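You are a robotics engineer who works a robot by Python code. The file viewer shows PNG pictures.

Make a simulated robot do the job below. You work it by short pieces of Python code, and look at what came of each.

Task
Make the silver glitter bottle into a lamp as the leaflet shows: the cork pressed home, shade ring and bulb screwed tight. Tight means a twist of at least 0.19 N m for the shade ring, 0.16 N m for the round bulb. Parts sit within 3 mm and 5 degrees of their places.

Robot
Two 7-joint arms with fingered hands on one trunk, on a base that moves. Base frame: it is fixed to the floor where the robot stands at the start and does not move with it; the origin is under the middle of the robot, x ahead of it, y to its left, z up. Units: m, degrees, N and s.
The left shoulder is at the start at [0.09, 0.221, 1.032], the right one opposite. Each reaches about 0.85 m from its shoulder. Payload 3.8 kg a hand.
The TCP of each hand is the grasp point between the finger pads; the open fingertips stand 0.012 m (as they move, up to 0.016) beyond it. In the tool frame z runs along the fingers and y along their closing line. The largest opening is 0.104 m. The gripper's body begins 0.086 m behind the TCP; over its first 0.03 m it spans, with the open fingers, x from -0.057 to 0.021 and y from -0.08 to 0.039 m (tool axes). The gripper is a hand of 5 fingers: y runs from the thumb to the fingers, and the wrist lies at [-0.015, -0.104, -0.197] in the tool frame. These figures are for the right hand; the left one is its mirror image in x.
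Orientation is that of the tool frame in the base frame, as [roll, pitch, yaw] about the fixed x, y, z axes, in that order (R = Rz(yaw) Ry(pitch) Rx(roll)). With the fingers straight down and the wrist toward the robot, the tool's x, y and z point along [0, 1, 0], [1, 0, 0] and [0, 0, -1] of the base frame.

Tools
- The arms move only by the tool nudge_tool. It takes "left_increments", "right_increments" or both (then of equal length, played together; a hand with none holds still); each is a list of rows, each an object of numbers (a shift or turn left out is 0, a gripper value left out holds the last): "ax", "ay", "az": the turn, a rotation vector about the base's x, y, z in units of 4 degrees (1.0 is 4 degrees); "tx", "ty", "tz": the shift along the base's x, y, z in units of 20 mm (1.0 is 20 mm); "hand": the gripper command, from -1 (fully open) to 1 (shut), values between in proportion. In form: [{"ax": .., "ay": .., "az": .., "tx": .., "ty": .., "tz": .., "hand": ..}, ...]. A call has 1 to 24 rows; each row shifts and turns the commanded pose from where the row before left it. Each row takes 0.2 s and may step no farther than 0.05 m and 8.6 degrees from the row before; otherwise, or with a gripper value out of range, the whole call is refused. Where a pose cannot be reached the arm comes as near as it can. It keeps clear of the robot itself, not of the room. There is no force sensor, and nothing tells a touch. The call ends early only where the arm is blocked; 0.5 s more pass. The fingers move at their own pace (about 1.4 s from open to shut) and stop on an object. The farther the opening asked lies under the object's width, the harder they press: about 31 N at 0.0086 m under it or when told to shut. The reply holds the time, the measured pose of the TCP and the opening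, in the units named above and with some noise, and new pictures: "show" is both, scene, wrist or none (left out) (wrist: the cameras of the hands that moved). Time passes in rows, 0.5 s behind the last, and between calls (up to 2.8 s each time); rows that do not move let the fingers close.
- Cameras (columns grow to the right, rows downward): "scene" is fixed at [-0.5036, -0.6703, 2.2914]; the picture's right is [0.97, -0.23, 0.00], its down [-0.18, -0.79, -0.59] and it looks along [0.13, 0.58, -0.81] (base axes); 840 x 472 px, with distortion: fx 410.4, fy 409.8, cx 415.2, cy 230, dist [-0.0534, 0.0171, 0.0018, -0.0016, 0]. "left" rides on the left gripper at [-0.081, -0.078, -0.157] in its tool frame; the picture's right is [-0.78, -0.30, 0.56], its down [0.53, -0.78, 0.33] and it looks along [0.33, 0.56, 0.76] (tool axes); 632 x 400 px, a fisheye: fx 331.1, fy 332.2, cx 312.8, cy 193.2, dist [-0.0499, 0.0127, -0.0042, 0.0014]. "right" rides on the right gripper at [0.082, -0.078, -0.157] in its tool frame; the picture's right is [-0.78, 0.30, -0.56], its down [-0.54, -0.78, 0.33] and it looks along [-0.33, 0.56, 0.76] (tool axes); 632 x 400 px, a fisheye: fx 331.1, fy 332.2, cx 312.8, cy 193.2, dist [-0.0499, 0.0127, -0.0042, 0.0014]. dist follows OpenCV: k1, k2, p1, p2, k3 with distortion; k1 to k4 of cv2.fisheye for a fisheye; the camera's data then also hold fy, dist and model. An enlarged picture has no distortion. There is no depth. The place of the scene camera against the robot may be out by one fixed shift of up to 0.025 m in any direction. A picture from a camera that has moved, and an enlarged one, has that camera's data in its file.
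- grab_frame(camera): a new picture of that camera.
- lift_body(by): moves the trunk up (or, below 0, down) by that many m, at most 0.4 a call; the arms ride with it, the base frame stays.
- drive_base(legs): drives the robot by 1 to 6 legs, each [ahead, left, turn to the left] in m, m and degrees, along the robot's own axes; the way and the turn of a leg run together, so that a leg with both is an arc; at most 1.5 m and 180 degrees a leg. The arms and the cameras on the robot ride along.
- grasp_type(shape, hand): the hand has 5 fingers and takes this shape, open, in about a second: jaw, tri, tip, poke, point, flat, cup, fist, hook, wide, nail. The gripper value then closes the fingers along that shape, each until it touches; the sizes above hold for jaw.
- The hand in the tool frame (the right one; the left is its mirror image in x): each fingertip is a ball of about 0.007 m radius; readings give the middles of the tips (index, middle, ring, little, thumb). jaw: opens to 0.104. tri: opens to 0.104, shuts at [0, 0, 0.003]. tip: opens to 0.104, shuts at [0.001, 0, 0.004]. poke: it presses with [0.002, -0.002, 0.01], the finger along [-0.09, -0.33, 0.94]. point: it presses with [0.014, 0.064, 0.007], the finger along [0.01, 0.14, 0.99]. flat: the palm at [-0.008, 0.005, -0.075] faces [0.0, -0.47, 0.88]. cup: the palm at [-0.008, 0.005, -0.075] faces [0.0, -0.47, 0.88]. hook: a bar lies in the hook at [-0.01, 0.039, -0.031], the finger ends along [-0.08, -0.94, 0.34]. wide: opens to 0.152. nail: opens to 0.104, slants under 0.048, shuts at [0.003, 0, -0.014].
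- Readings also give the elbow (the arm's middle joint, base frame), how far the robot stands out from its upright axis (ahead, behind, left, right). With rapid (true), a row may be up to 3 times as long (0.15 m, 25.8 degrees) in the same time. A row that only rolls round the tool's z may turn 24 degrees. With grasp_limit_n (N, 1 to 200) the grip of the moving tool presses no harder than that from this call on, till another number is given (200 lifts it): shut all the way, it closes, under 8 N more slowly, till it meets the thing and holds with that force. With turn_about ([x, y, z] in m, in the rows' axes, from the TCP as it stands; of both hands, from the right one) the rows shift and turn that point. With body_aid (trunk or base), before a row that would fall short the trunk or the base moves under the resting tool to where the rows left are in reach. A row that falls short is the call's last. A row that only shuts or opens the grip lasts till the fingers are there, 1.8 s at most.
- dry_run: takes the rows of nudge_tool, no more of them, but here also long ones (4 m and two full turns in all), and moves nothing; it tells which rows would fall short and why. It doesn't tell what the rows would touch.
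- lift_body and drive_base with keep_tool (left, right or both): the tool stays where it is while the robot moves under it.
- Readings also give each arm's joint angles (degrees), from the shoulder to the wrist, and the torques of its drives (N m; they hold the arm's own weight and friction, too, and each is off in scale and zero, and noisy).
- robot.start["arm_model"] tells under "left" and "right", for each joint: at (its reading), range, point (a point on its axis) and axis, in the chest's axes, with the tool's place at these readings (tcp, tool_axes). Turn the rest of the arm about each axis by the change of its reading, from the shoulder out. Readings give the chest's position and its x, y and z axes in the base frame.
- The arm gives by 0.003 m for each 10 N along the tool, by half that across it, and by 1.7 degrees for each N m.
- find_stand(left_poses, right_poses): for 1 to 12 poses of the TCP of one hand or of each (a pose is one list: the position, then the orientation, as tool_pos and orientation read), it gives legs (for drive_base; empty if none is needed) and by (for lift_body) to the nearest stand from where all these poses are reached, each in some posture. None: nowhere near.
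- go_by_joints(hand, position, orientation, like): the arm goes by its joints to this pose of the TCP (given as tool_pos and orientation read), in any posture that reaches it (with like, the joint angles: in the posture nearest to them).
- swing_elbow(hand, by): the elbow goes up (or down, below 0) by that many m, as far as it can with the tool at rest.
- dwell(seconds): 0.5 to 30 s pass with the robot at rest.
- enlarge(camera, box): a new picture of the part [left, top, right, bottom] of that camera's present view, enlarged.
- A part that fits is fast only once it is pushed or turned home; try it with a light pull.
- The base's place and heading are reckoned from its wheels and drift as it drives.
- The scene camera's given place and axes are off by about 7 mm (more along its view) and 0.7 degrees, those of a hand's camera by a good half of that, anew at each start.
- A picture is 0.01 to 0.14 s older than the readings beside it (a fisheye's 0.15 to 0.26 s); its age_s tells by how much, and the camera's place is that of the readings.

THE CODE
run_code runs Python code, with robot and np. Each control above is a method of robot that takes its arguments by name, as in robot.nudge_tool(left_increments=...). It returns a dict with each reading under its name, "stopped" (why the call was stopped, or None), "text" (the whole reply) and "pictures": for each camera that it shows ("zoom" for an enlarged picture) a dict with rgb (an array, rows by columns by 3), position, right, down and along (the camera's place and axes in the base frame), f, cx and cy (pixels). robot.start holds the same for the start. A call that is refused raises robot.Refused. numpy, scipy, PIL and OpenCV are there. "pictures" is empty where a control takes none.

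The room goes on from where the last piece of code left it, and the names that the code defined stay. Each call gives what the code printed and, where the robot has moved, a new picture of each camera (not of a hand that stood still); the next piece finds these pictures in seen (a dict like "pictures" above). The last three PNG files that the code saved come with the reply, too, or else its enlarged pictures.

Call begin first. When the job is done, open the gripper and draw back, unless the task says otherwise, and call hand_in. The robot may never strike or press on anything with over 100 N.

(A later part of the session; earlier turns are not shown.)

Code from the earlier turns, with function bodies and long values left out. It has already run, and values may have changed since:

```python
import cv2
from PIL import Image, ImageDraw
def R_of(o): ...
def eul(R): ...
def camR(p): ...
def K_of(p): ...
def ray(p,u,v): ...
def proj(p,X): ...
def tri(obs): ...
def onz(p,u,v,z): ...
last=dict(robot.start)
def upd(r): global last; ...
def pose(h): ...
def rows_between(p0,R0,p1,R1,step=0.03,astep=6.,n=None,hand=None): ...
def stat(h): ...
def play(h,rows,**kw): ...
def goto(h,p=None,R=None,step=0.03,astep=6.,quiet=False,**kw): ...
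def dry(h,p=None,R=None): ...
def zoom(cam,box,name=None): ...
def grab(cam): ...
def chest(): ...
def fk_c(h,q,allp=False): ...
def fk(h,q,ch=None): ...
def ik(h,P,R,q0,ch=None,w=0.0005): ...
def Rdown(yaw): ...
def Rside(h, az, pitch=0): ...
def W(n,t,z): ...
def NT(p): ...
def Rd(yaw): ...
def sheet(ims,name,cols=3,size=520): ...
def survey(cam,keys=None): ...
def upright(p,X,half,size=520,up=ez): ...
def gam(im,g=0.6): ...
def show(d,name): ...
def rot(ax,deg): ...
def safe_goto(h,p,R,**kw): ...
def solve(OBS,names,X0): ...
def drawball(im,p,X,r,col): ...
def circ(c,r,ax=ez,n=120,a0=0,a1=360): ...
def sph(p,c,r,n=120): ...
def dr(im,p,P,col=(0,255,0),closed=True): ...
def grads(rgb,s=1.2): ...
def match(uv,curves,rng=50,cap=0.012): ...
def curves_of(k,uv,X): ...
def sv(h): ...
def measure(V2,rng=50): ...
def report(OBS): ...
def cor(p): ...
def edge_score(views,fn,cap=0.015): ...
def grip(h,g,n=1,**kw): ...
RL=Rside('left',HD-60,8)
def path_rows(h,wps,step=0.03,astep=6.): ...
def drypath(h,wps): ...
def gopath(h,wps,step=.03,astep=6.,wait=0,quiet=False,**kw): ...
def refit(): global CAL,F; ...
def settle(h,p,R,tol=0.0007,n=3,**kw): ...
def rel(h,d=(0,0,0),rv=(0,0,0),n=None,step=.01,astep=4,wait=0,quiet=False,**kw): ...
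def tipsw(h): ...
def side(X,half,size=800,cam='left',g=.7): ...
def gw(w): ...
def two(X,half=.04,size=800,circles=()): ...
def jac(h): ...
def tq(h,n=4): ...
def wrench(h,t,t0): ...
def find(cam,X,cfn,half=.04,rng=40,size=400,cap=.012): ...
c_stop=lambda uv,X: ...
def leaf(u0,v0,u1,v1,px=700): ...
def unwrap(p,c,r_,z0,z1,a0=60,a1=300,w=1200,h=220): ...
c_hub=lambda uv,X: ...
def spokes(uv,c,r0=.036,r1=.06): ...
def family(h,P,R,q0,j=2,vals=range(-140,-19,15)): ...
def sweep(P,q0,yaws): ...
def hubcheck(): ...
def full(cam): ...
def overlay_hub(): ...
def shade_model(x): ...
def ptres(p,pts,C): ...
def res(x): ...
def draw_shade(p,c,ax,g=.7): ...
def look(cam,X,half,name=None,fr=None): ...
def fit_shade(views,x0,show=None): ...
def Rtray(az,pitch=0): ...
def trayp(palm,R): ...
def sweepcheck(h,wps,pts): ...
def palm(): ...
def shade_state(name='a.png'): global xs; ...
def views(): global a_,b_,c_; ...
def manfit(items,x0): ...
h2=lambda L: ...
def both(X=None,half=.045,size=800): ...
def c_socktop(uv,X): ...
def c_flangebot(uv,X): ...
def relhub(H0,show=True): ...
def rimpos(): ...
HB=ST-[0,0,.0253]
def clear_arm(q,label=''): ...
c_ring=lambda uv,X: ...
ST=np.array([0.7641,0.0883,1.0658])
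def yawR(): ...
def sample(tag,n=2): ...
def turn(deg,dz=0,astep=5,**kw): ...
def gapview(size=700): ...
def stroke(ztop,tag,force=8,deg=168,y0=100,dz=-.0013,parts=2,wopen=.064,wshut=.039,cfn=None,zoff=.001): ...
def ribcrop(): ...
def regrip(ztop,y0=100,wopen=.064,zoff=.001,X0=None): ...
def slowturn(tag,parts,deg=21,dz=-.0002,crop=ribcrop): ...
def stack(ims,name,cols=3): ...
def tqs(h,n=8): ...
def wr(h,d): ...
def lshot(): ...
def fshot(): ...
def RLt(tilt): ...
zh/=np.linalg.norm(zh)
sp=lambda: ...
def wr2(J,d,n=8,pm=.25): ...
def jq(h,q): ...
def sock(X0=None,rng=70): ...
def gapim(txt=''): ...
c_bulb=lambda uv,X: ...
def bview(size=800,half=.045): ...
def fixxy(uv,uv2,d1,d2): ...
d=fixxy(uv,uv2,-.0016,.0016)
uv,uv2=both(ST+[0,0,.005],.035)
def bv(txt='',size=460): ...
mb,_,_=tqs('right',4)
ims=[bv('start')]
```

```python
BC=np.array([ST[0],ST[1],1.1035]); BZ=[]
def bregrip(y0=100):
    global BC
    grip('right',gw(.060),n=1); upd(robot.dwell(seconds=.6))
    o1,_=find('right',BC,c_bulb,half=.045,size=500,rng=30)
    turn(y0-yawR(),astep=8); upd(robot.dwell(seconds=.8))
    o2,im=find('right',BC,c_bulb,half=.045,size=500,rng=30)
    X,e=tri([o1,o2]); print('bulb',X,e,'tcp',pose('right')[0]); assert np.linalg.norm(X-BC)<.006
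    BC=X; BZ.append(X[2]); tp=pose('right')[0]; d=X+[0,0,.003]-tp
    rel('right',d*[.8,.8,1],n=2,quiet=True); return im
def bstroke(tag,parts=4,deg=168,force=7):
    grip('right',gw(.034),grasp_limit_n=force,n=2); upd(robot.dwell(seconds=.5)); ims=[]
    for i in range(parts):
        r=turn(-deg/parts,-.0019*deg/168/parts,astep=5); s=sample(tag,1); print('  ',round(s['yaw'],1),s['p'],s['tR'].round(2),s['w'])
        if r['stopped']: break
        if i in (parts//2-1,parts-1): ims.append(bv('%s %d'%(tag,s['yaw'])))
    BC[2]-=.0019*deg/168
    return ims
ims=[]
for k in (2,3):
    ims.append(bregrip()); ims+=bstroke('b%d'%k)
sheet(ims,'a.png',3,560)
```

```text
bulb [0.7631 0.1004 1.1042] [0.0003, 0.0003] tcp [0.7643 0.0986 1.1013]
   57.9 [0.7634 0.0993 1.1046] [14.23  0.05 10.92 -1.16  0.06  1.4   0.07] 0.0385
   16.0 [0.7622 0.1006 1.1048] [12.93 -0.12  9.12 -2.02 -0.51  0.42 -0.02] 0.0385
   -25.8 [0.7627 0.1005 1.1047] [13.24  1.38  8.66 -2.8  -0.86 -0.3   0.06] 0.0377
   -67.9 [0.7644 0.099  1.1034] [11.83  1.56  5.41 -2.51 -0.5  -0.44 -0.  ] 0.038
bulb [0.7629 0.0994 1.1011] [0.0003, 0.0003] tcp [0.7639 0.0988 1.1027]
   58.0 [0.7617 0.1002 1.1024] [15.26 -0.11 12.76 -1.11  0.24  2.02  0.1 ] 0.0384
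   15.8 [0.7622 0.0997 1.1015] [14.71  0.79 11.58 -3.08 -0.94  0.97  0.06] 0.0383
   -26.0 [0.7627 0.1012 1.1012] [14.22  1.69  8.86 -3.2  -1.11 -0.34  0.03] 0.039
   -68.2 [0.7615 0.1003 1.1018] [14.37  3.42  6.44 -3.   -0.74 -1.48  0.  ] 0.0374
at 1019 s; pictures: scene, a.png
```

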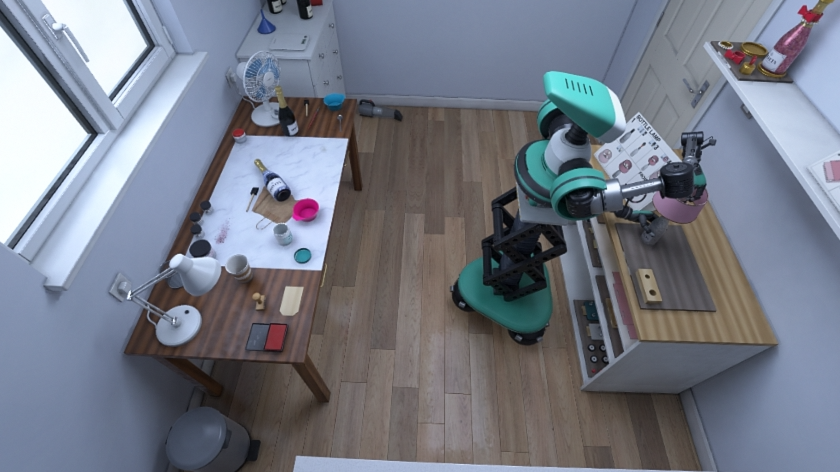

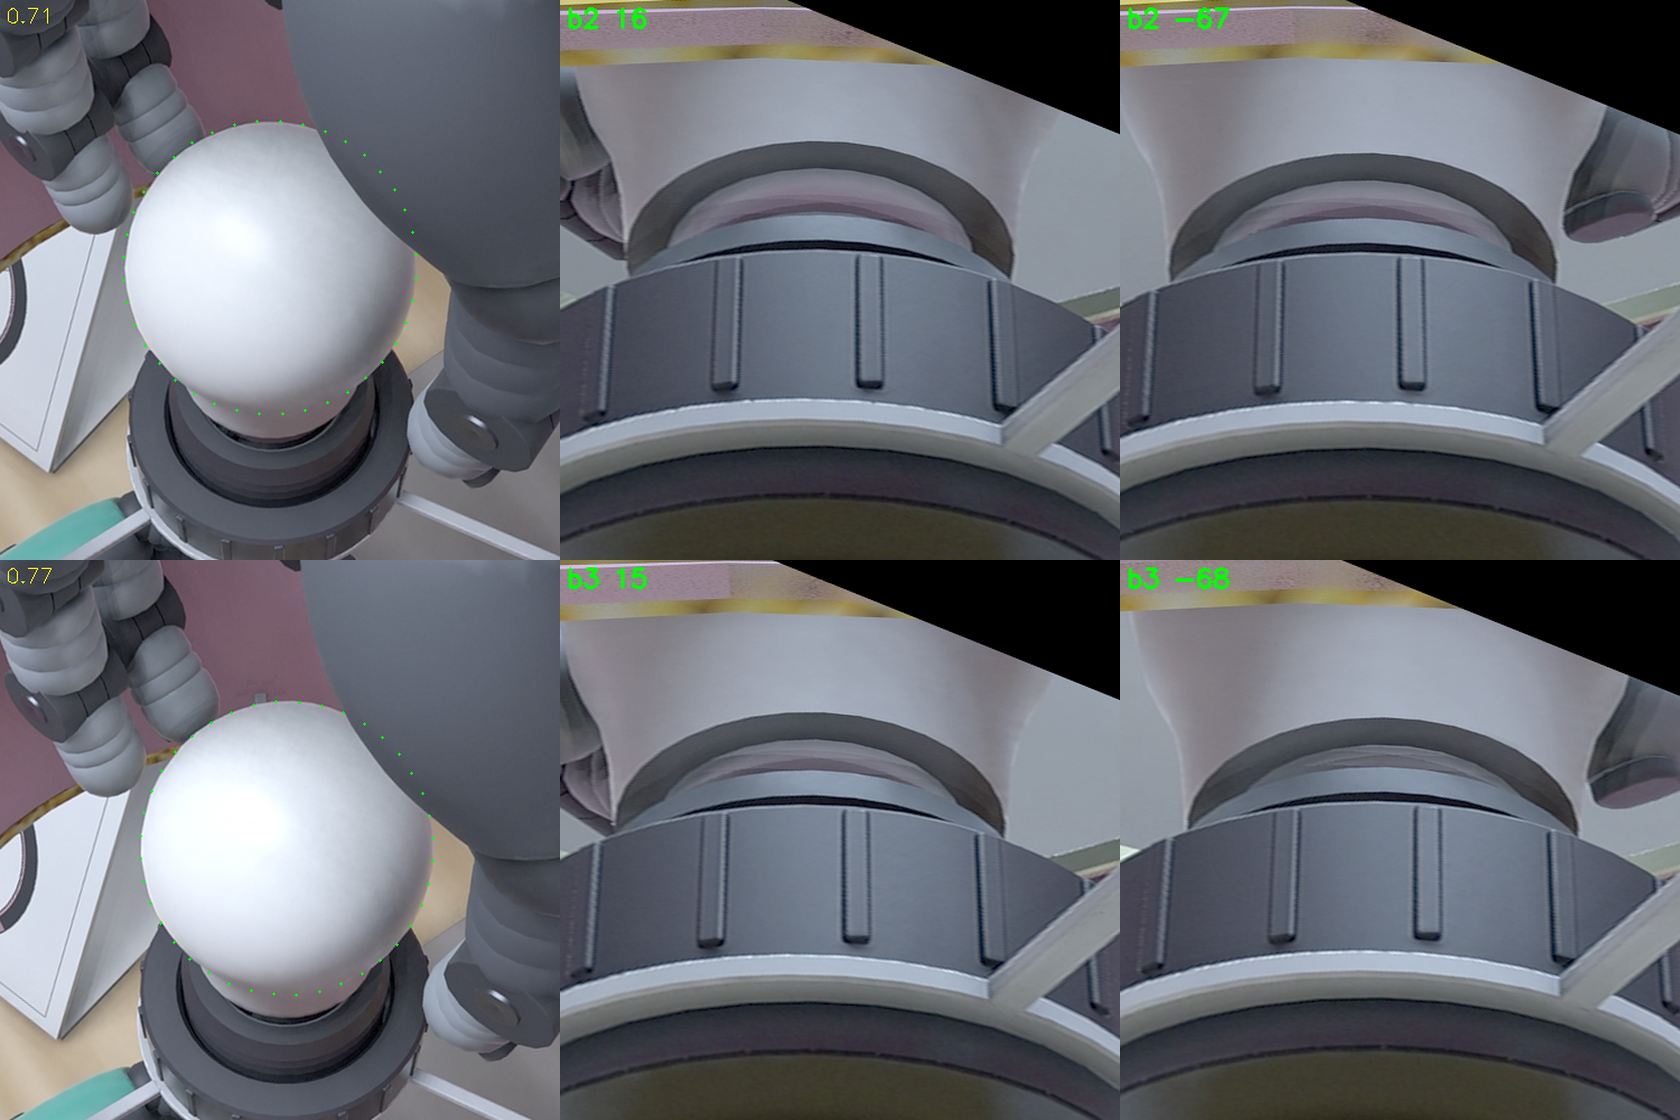

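```python
im0=bregrip()
ims=[gapim('cork')]
def setload(mb,target=-1.5):
    for k in range(2):
        m,_,_=tqs('right',2); w=wr2(jac('right'),m[0]-mb[0])[0]; print('   load',w.round(2),pose('right')[0])
        dz=np.clip((target-w[2])/1.6*.001,-.004,.004)
        if abs(dz)<.0006: break
        rel('right',[0,0,dz],n=2,quiet=True)
def bstroke(tag,parts=4,deg=168,force=7):
    mb,_,_=tqs('right',3)
    grip('right',gw(.034),grasp_limit_n=force,n=2); setload(mb); ims=[]
    for i in range(parts):
        r=turn(-deg/parts,-.0019*deg/168/parts,astep=5); s=sample(tag,1); print('  ',round(s['yaw'],1),s['p'],s['tR'].round(2),s['w'])
        ims.append(bv('%s %d'%(tag,s['yaw'])))
        if r['stopped']: break
    BC[2]-=.0017*deg/168
    return ims
ims+=bstroke('b4'); ims.append(gapim('cork'))
sheet(ims,'a.png',3,560)
```

```text
bulb [0.7616 0.0998 1.1011] [0.0006, 0.0006] tcp [0.7627 0.0998 1.1005]
   load [-1.65 -1.49 -0.19  0.17 -0.36 -0.16] [0.7619 0.0999 1.1056]
   load [-0.11 -0.6  -0.83 -0.03 -0.06 -0.01] [0.7614 0.0999 1.1053]
   57.9 [0.7626 0.1    1.1019] [15.52  0.55 13.04 -1.25  0.24  1.94  0.09] 0.039
   16.0 [0.7627 0.1    1.1022] [13.33  0.11  9.93 -2.95 -0.65  0.59 -0.02] 0.0367
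   -26.1 [0.7614 0.1011 1.1002] [14.18  1.96  8.7  -3.58 -1.08 -0.4   0.06] 0.0373
   -68.2 [0.7618 0.1005 1.1005] [14.6   3.12  6.78 -3.44 -0.91 -1.2   0.1 ] 0.0393
at 1045 s; pictures: scene, a.png
```

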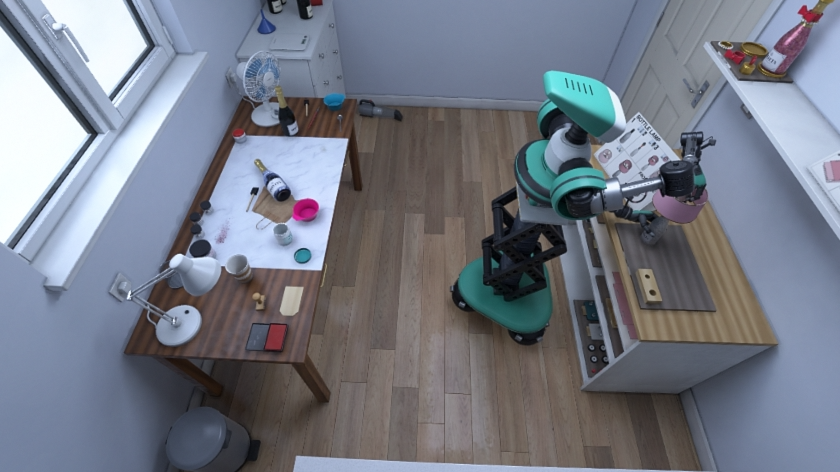

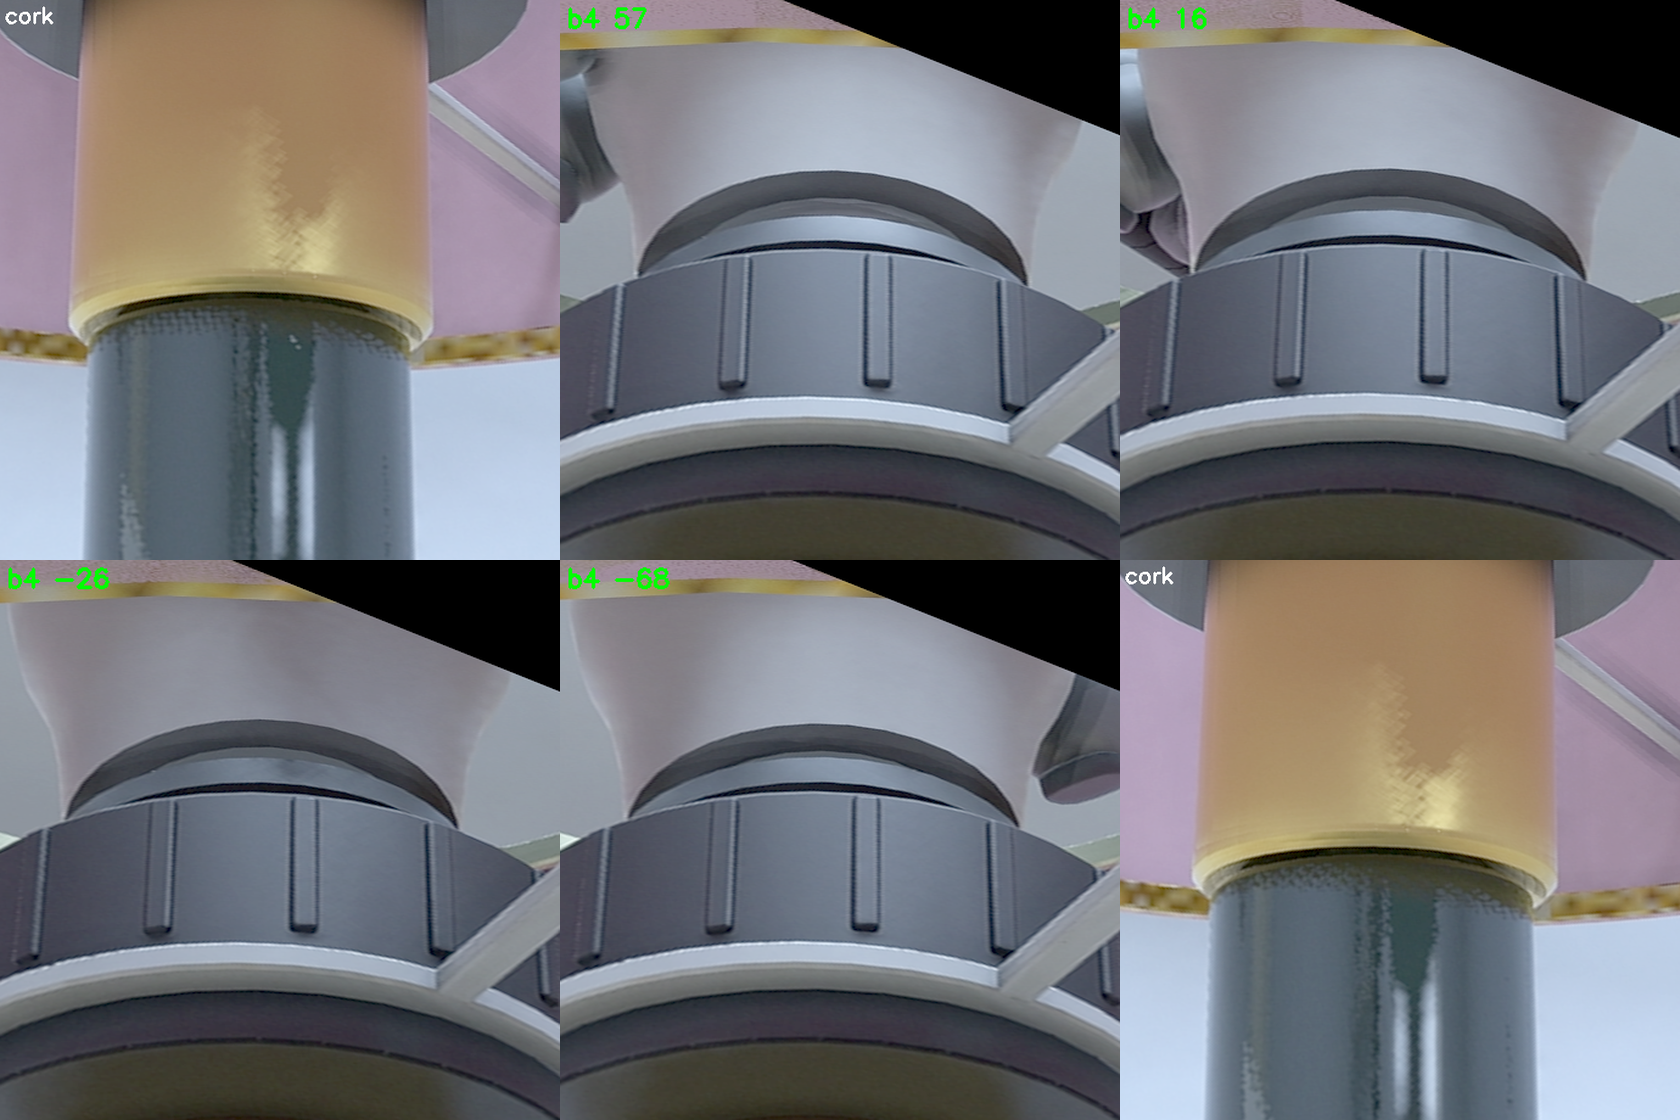

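```python
def spk(): 
    return spokes(cor(look('right',HB,.07)),HB,.04,.058)
def bstroke(tag,parts=8,deg=168,force=6):
    HB[:2]=BC[:2]; a0=spk(); print('spokes',a0)
    grip('right',gw(.034),grasp_limit_n=force,n=2); upd(robot.dwell(seconds=.5)); ims=[]; hit=False
    for i in range(parts):
        r=turn(-deg/parts,-.0019*deg/168/parts-(.0008 if i<2 else 0),astep=5); s=sample(tag,1); a=spk()
        print('  ',round(s['yaw'],1),s['p'],s['tR'].round(2),s['w'],'spokes',a)
        if i%2 or a<a0-5: ims.append(bv('%s %d'%(tag,s['yaw'])))
        if r['stopped'] or a<a0-5: hit=True; break
    BC[2]-=.0017*(i+1)/parts
    return ims,hit
bregrip(); ims,hit=bstroke('b5')
if not hit:
    bregrip(); i2,hit=bstroke('b6'); ims+=i2
sheet(ims,'a.png',4,460)
```

```text
bulb [0.761  0.101  1.0986] [0.0001, 0.0001] tcp [0.7615 0.1004 1.1003]
spokes 60.5
   79.2 [0.7623 0.1014 1.1006] [13.29 -0.22  9.36 -0.56  0.3   1.02 -0.03] 0.0404 spokes 30.5
at 1058 s; pictures: scene, right, a.png
```

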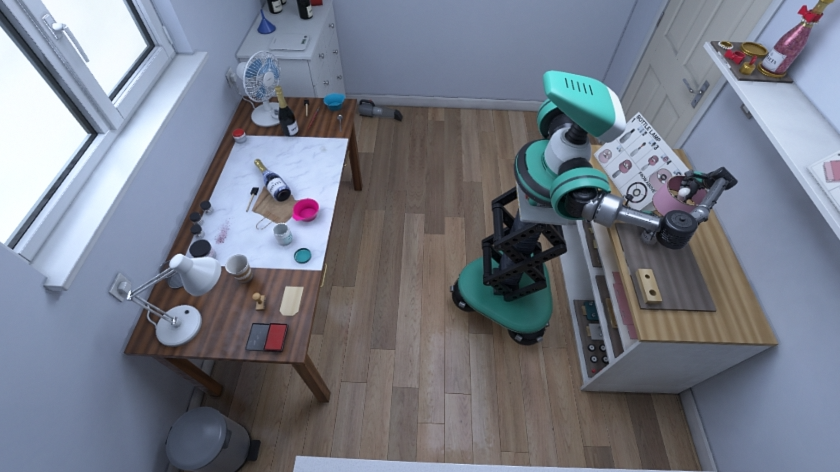

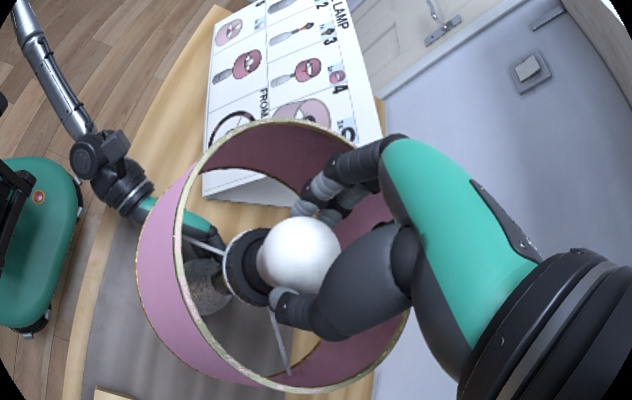

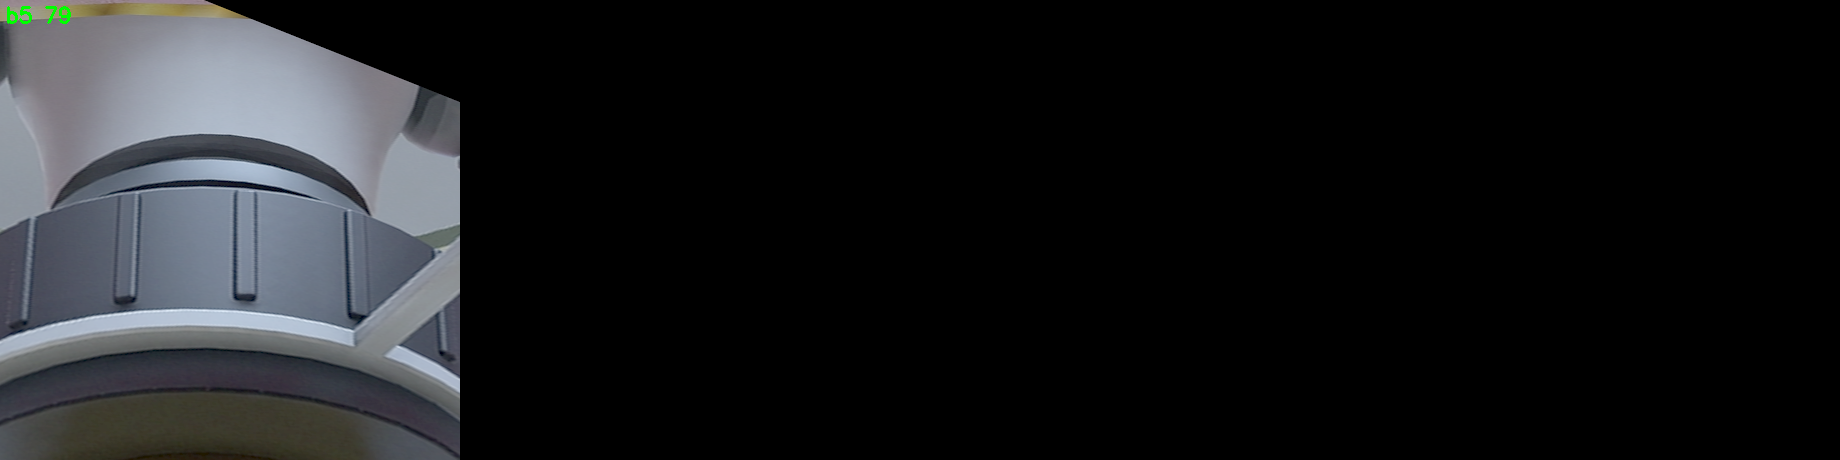

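```python
ref=bv(); TP=cv2.cvtColor(ref[270:370,335:440],cv2.COLOR_RGB2GRAY)
def spkx(im):
    g=cv2.cvtColor(im,cv2.COLOR_RGB2GRAY); r=cv2.matchTemplate(g[220:420],TP,cv2.TM_CCOEFF_NORMED); _,mx,_,loc=cv2.minMaxLoc(r); return loc[0]-335,loc[1]+220-270,round(mx,2)
def bturn(tag,parts,deg=21,first=0.):
    ims=[]; hit=False
    for i in range(parts):
        r=turn(-deg,-.0019*deg/168-(first if i<2 else 0),astep=5); s=sample(tag,1); im=bv('%s %d'%(tag,s['yaw'])); k=spkx(im)
        print('  ',round(s['yaw'],1),s['p'],s['tR'].round(2),s['w'],'spoke',k)
        hit=k[0]<-22 or k[2]<.75
        if i%2==(parts-1)%2 or hit: ims.append(im)
        if r['stopped'] or hit: hit=True; break
    return ims,hit
ims,hit=bturn('b5',7,first=.0004); BC[2]-=.0015
if not hit:
    bregrip(); grip('right',gw(.034),grasp_limit_n=6,n=2); i2,hit=bturn('b6',8,first=.0008); ims+=i2; BC[2]-=.0015
sheet(ims,'a.png',4,460)
```

```text
58.3 [0.762 0.101 1.1  ] [12.3  -0.46  8.91 -1.16 -0.08  0.92 -0.03] 0.0373 spoke (2, 1, 0.99)
   36.9 [0.7618 0.1007 1.0998] [12.46 -0.68  8.89 -1.92 -0.36  0.67  0.02] 0.0374 spoke (9, 1, 0.99)
   15.9 [0.7604 0.1    1.0999] [12.72 -0.12  8.25 -2.59 -0.53  0.32 -0.03] 0.0385 spoke (4, 0, 0.99)
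   -4.5 [0.7608 0.0999 1.0992] [11.74  0.57  7.31 -2.94 -0.6  -0.2  -0.03] 0.0384 spoke (4, 1, 0.98)
   -25.9 [0.7612 0.1005 1.0997] [13.48  2.37  7.94 -3.37 -0.95 -0.5   0.07] 0.0384 spoke (3, 0, 0.98)
   -46.6 [0.7603 0.1006 1.1001] [14.7   3.56  7.73 -3.76 -1.04 -1.11  0.08] 0.0378 spoke (11, -2, 0.98)
   -68.0 [0.7611 0.1016 1.0988] [14.43  3.02  6.54 -3.35 -0.92 -1.19  0.06] 0.0378 spoke (5, -3, 0.99)
bulb [0.7607 0.1002 1.0965] [0.0002, 0.0002] tcp [0.7595 0.1024 1.0985]
   79.2 [0.7625 0.0994 1.1   ] [12.66  0.11  8.3  -0.67  0.16  0.68 -0.03] 0.0407 spoke (4, -1, 0.98)
   57.9 [0.7627 0.099  1.0975] [13.36 -0.12 10.   -1.62  0.08  1.24 -0.03] 0.0393 spoke (1, -7, 0.98)
   37.2 [0.7628 0.0975 1.0976] [13.1   0.18  9.24 -2.37 -0.3   1.12 -0.03] 0.0393 spoke (-1, -4, 0.99)
   16.0 [0.7617 0.0995 1.0969] [12.87  0.18  8.71 -3.12 -0.72  0.57  0.  ] 0.0394 spoke (-9, -3, 0.98)
   -5.0 [0.7621 0.0987 1.0968] [12.46  1.67  7.88 -3.36 -0.96 -0.16 -0.01] 0.0393 spoke (-7, 2, 0.97)
   -26.0 [0.7622 0.0979 1.0977] [14.32  1.96  8.44 -4.22 -1.25 -0.5   0.09] 0.0391 spoke (-12, 2, 0.97)
   -46.9 [0.7626 0.0969 1.0987] [14.26  2.77  7.35 -3.61 -1.12 -0.92  0.04] 0.0386 spoke (-10, 7, 0.96)
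   -67.6 [0.7616 0.0982 1.0979] [14.79  3.12  6.6  -3.62 -1.05 -1.32  0.1 ] 0.0396 spoke (-2, 6, 0.96)
at 1098 s; pictures: scene, right, a.png
```

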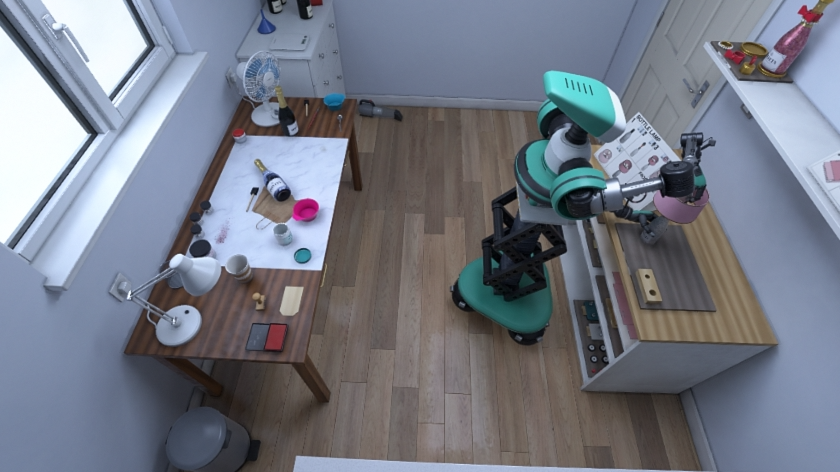

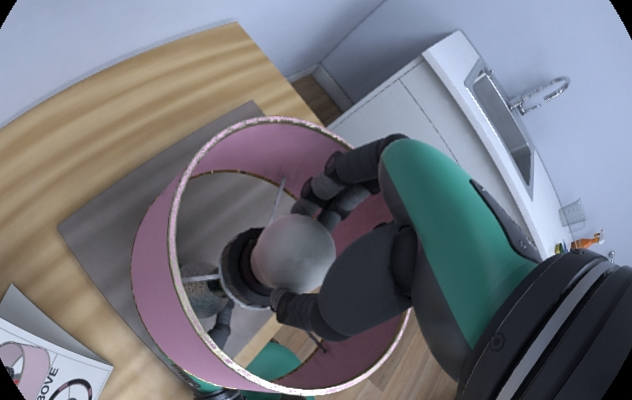

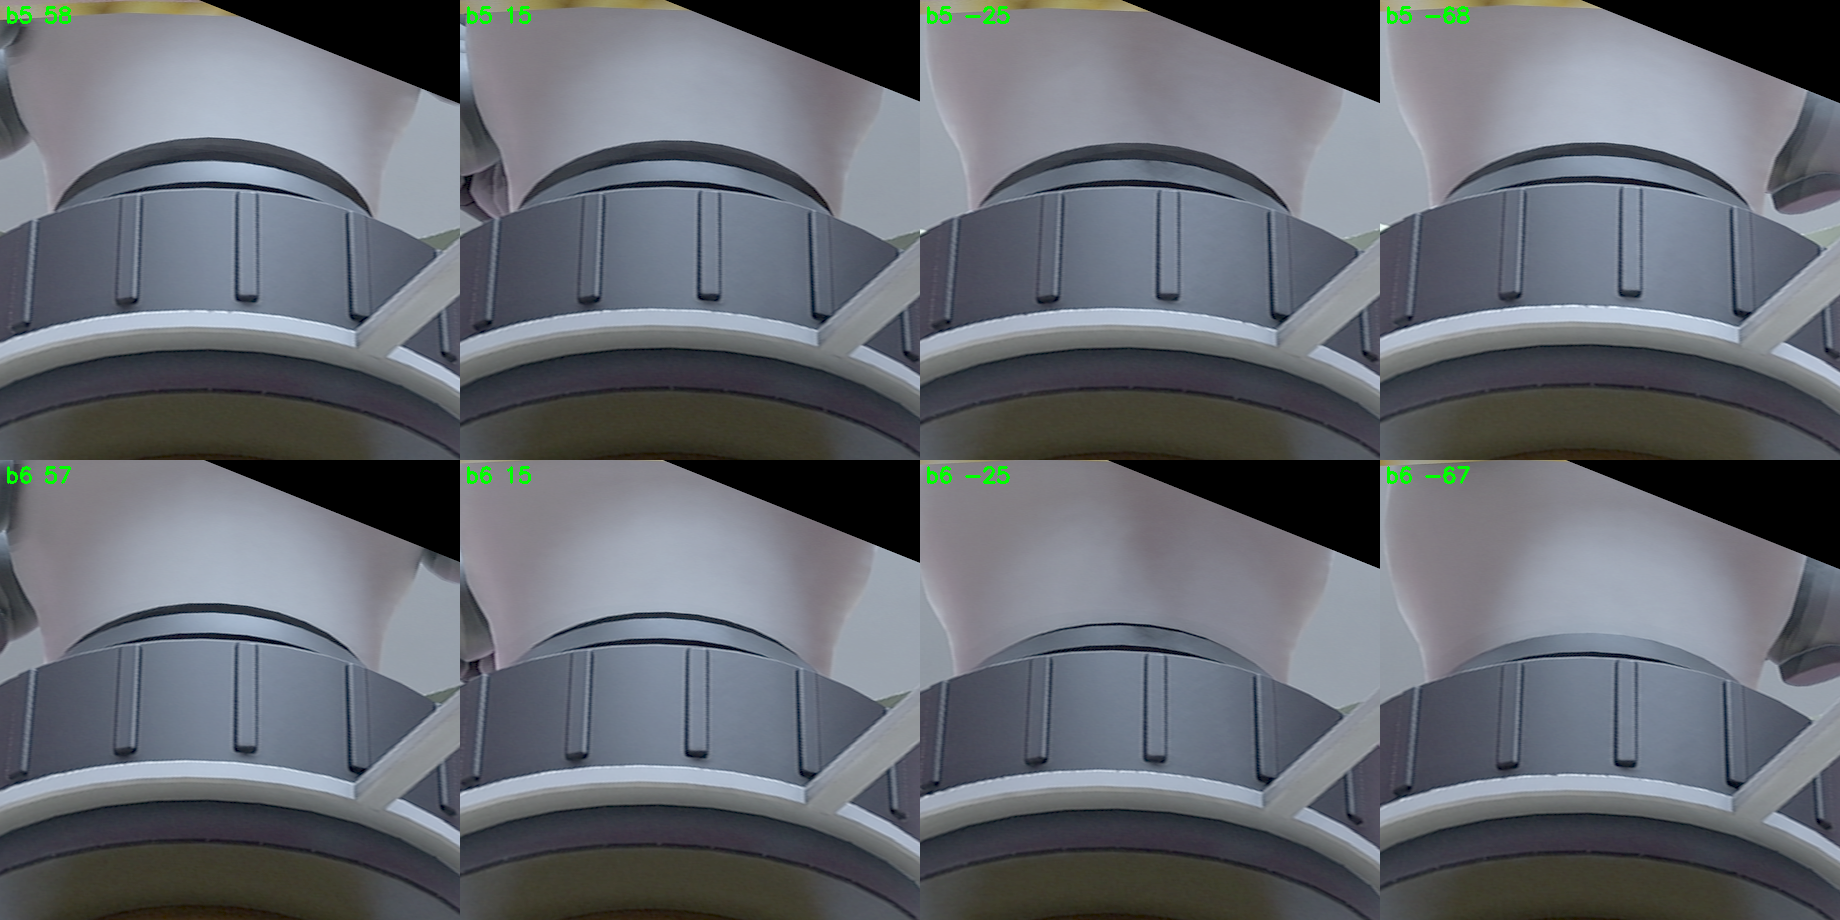

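```python
im0=bregrip()
i1=gapim('cork')
uv,i2=side(np.array([ST[0],ST[1],.92]),.16,900,g=.7)
dr(i2,uv,np.array([[ST[0],ST[1],.773],[ST[0],ST[1],1.1]]),(255,0,0),False)
sheet([i1,i2],'a.png',2,900); stat('left'); print(tipsw('left'))
z=look('scene',ST-[0,0,.2],.12,'sc.png')
```

```text
bulb [0.7622 0.102  1.0956] [0.0006, 0.0006] tcp [0.7622 0.0994 1.098 ]
left pos [0.7662 0.0891 0.8577] ori [177.8, 81.9, 101.3] w 0.0511 q [4.3, 3.8, -27.2, 79.7, 43.2, 5.5, 46.4] tq [9.04, -3.4, 0.67, 6.48, 0.0, 0.85, 0.21] t 1107.3
[[0.7994 0.092  0.8618]
 [0.8006 0.0949 0.8464]
 [0.8004 0.1004 0.83  ]
 [0.8033 0.1161 0.8166]
 [0.7338 0.0788 0.8581]]
at 1107 s; pictures: scene, right, a.png, sc.png
```

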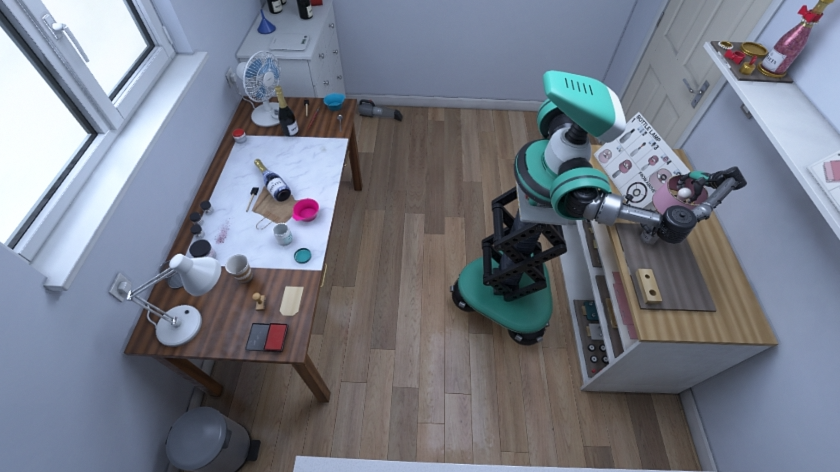

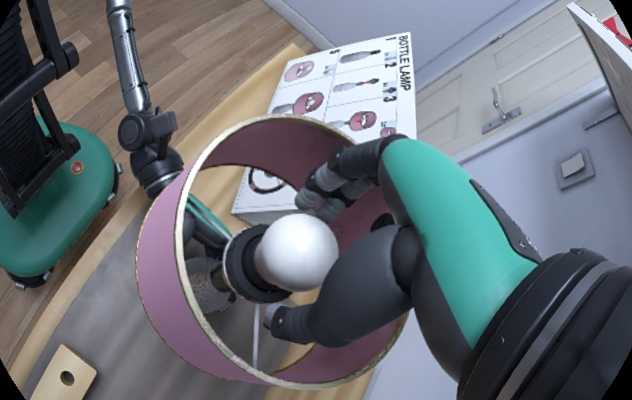

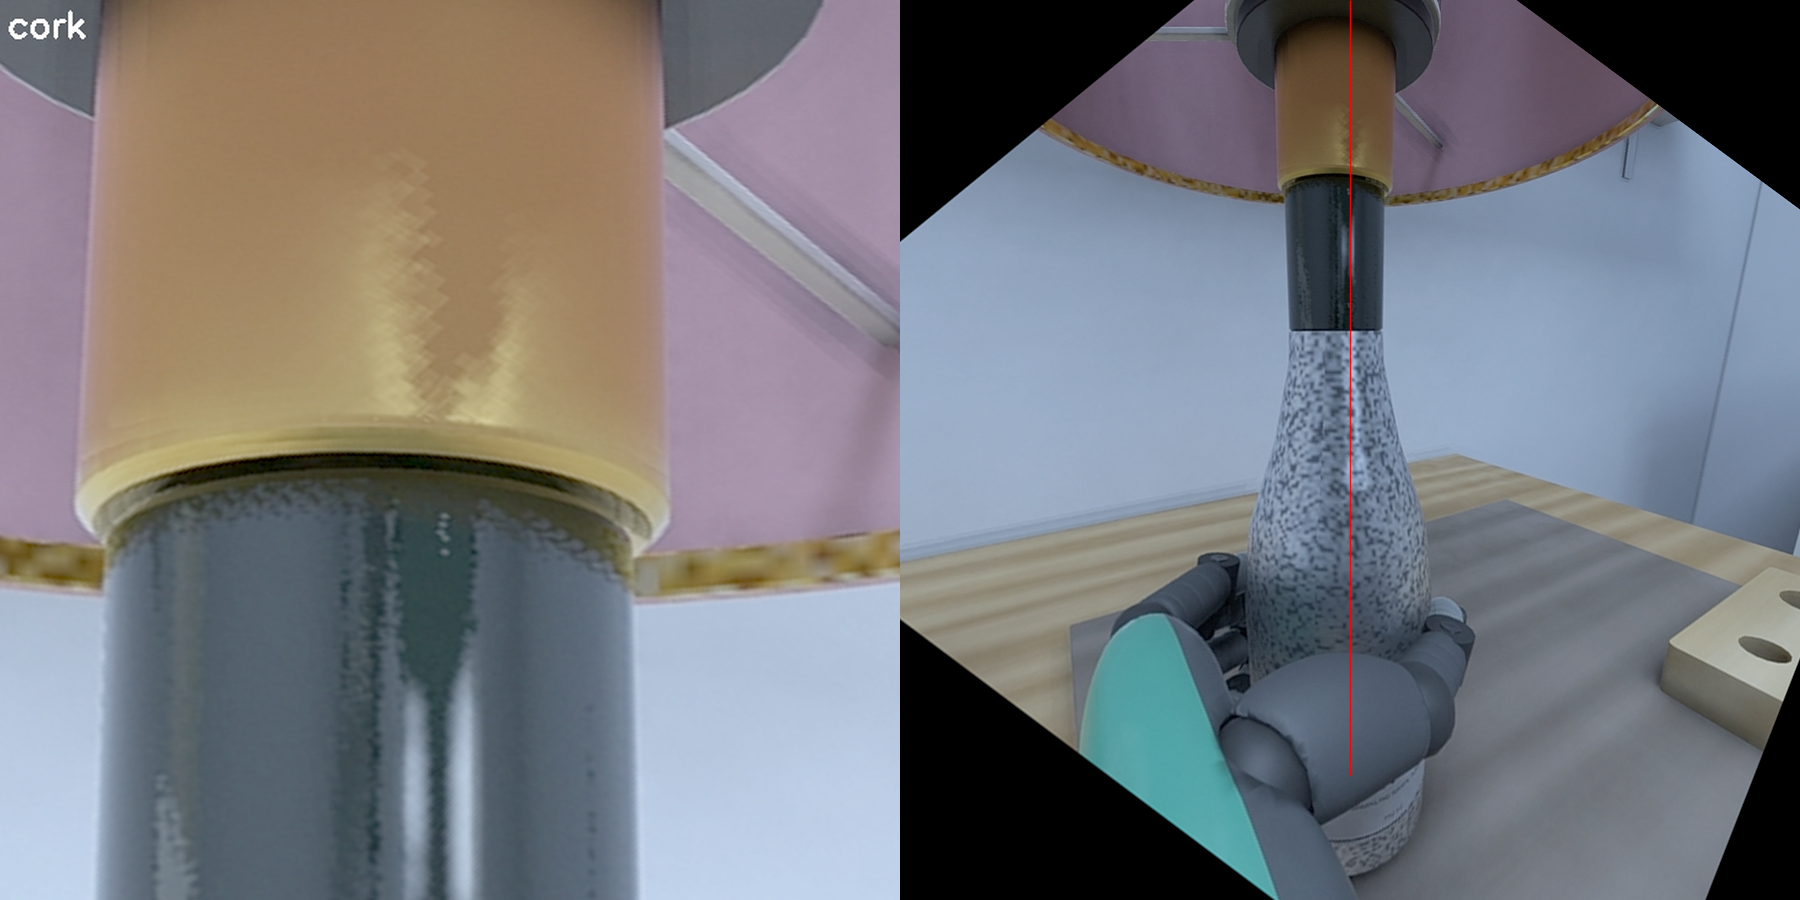

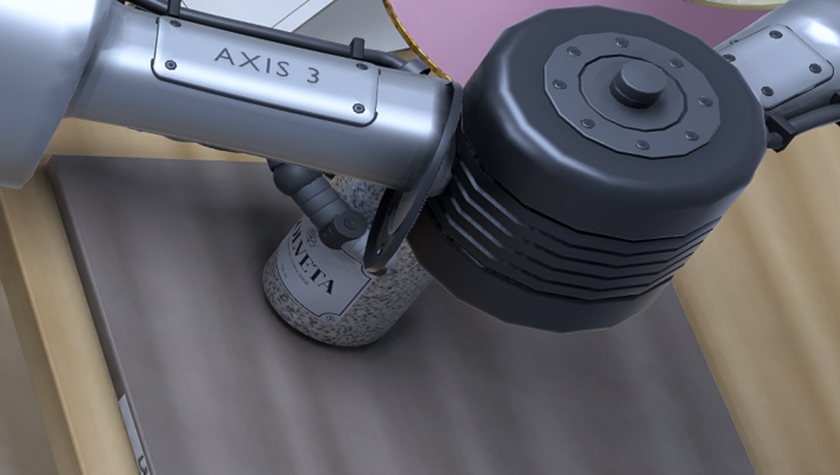

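```python
rel('right',[0,-.0005,.0015],n=2,quiet=True)
grip('right',gw(.034),grasp_limit_n=7,n=2); upd(robot.dwell(seconds=.5))
im=bv('start'); k0=spkx(im); print(k0); ims=[im]
for i in range(13):
    r=turn(-12,-.00015-(.0008 if i<3 else 0),astep=4); s=sample('b7',1); im=bv('b7 %d'%s['yaw']); k=spkx(im)
    print('  ',round(s['yaw'],1),s['p'],s['tR'].round(2),s['w'],'spoke',k); ims.append(im)
    if r['stopped'] or k[0]<k0[0]-20 or k[2]<.75: break
sheet(ims[:1]+ims[1:][-7:],'a.png',4,460)
```

```text
(-12, 3, 0.97)
   87.9 [0.7613 0.0997 1.1004] [12.42  0.32  7.56 -0.5   0.09  0.54 -0.02] 0.0414 spoke (-14, 5, 0.97)
   76.1 [0.7624 0.1001 1.0992] [12.52  0.14  8.26 -0.83  0.02  0.74 -0.08] 0.0413 spoke (-15, -3, 0.96)
   64.2 [0.7623 0.1005 1.099 ] [12.24  0.12  7.96 -1.25 -0.12  0.86 -0.1 ] 0.0411 spoke (-15, -4, 0.97)
   52.0 [0.7623 0.0996 1.0984] [11.7  -0.01  8.02 -1.67 -0.15  0.59 -0.1 ] 0.0424 spoke (-19, -4, 0.97)
   39.7 [0.763  0.0994 1.0984] [12.21 -0.34  8.48 -2.5  -0.4   0.76 -0.06] 0.0415 spoke (-20, 1, 0.96)
   27.8 [0.7619 0.0995 1.0982] [11.8   0.43  8.04 -2.46 -0.44  0.38 -0.1 ] 0.0415 spoke (-5, -1, 0.96)
   16.1 [0.7617 0.0998 1.0986] [12.14  0.33  8.46 -2.91 -0.57  0.12  0.05] 0.0406 spoke (-2, -1, 0.95)
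   3.9 [0.7621 0.0998 1.0979] [12.22  0.91  8.06 -3.2  -0.68 -0.1   0.08] 0.0393 spoke (-23, -25, 0.89)
   -8.2 [0.7626 0.1022 1.0991] [12.4   0.95  7.94 -3.53 -0.77 -0.28  0.06] 0.0401 spoke (-100, -47, 0.47)
at 1123 s; pictures: scene, right, a.png
```

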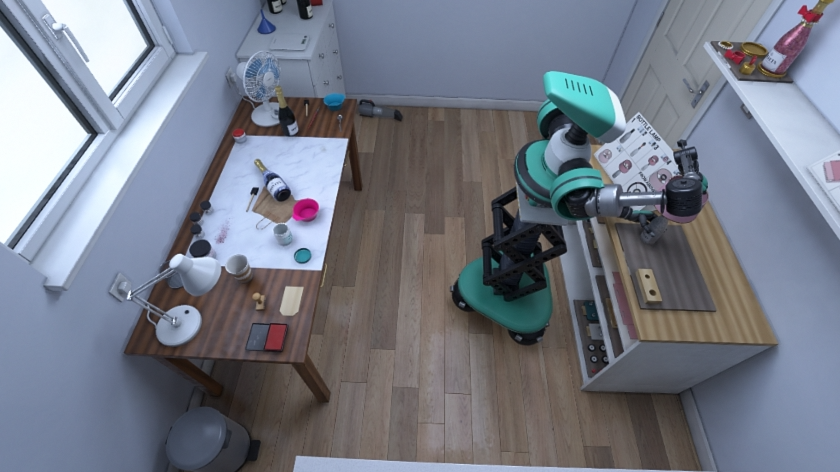

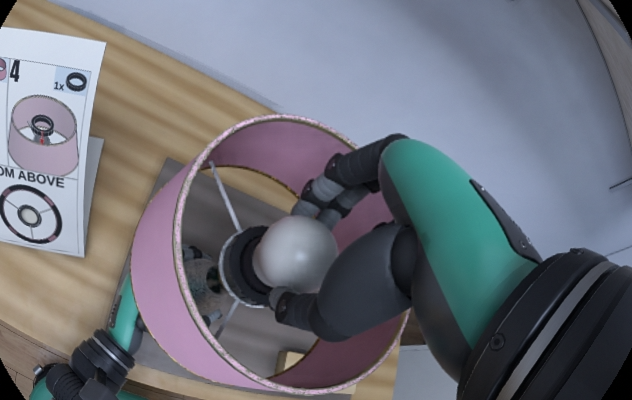

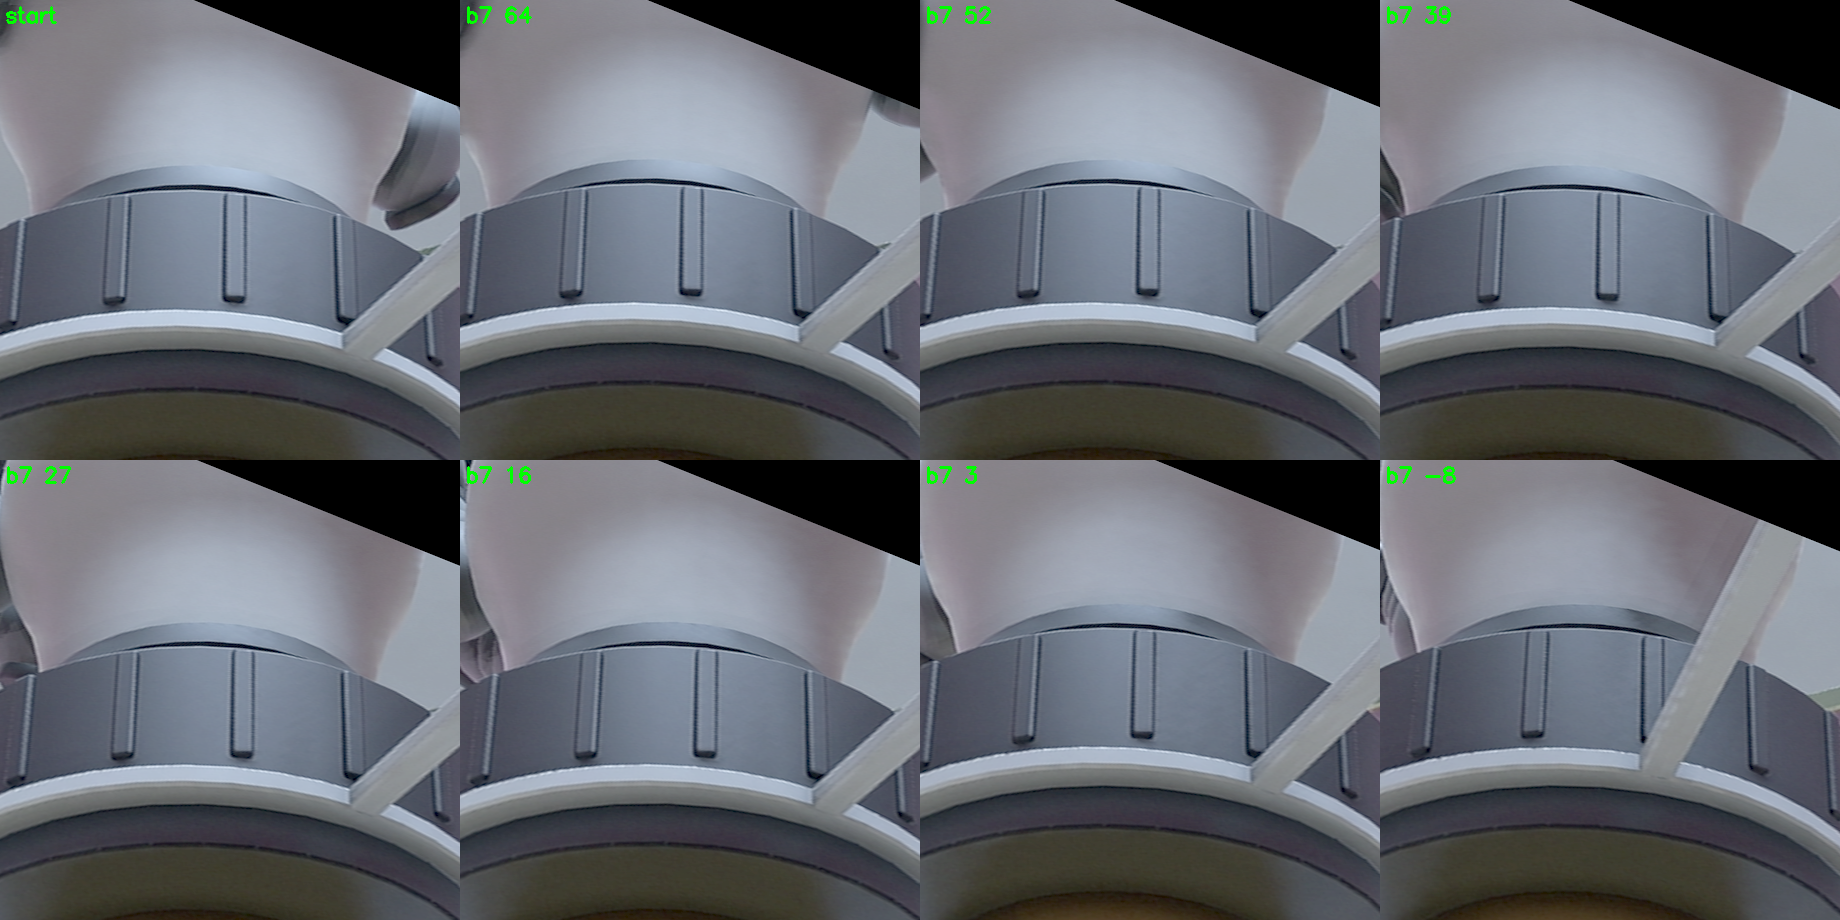

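```python
m1,_,_=tqs('right',6); grip('right',gw(.060),n=1); m0,_,_=tqs('right',6)
print('release R',wr2(jac('right'),m1[0]-m0[0])[0].round(3))
i1=gapim('cork')
grip('left',gw(.060)); grip('left',gw(.068)); upd(robot.dwell(seconds=.5)); grip('left',-.85)
o1,_=find('right',BC,c_bulb,half=.045,size=500,rng=40); print(onz(*o1,1.095))
turn(42-yawR(),astep=6); upd(robot.dwell(seconds=.8)); o2,_=find('right',BC,c_bulb,half=.045,size=500,rng=40); print(onz(*o2,1.095)); X=tri([o1,o2])[0]; print(X)
uv,i2=side(np.array([X[0],X[1],1.002]),.03,620,g=.6); dr(i2,uv,circ([X[0],X[1],1.002],.0172)); 
tpL,_=pose('left'); AX=np.array([X[0],X[1],0])
gopath('left',[(tpL+[0,0,.04]-zh*.01,RL),(AX+[0,0,.975]-zh*.008,RLt(25))],step=.015,astep=4,wait=.8)
uv2,i3=side(np.array([X[0],X[1],1.002]),.03,620,g=.6); dr(i3,uv2,circ([X[0],X[1],1.002],.0172)); 
sheet([i1,i2,i3],'a.png',3,620); print(uv['right'],uv2['right'])
```

```text
release R [-0.507 -0.492  1.956  0.019 -0.059 -0.107]
[0.7612 0.1005 1.095 ]
[0.7621 0.1003 1.095 ]
[0.7612 0.1008 1.096 ]
left pos [0.7576 0.1078 0.9763] ori [0.1, 65.3, -76.7] w 0.0971 q [12.3, 15.0, -43.6, 81.7, 48.7, 35.9, 73.0] tq [10.37, -2.05, 2.55, 6.41, -0.45, 0.88, 0.08] t 1141.2
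[-0.7297 -0.6838  0.    ] [-0.8049 -0.5934  0.    ]
at 1141 s; pictures: scene, right, left, a.png
```

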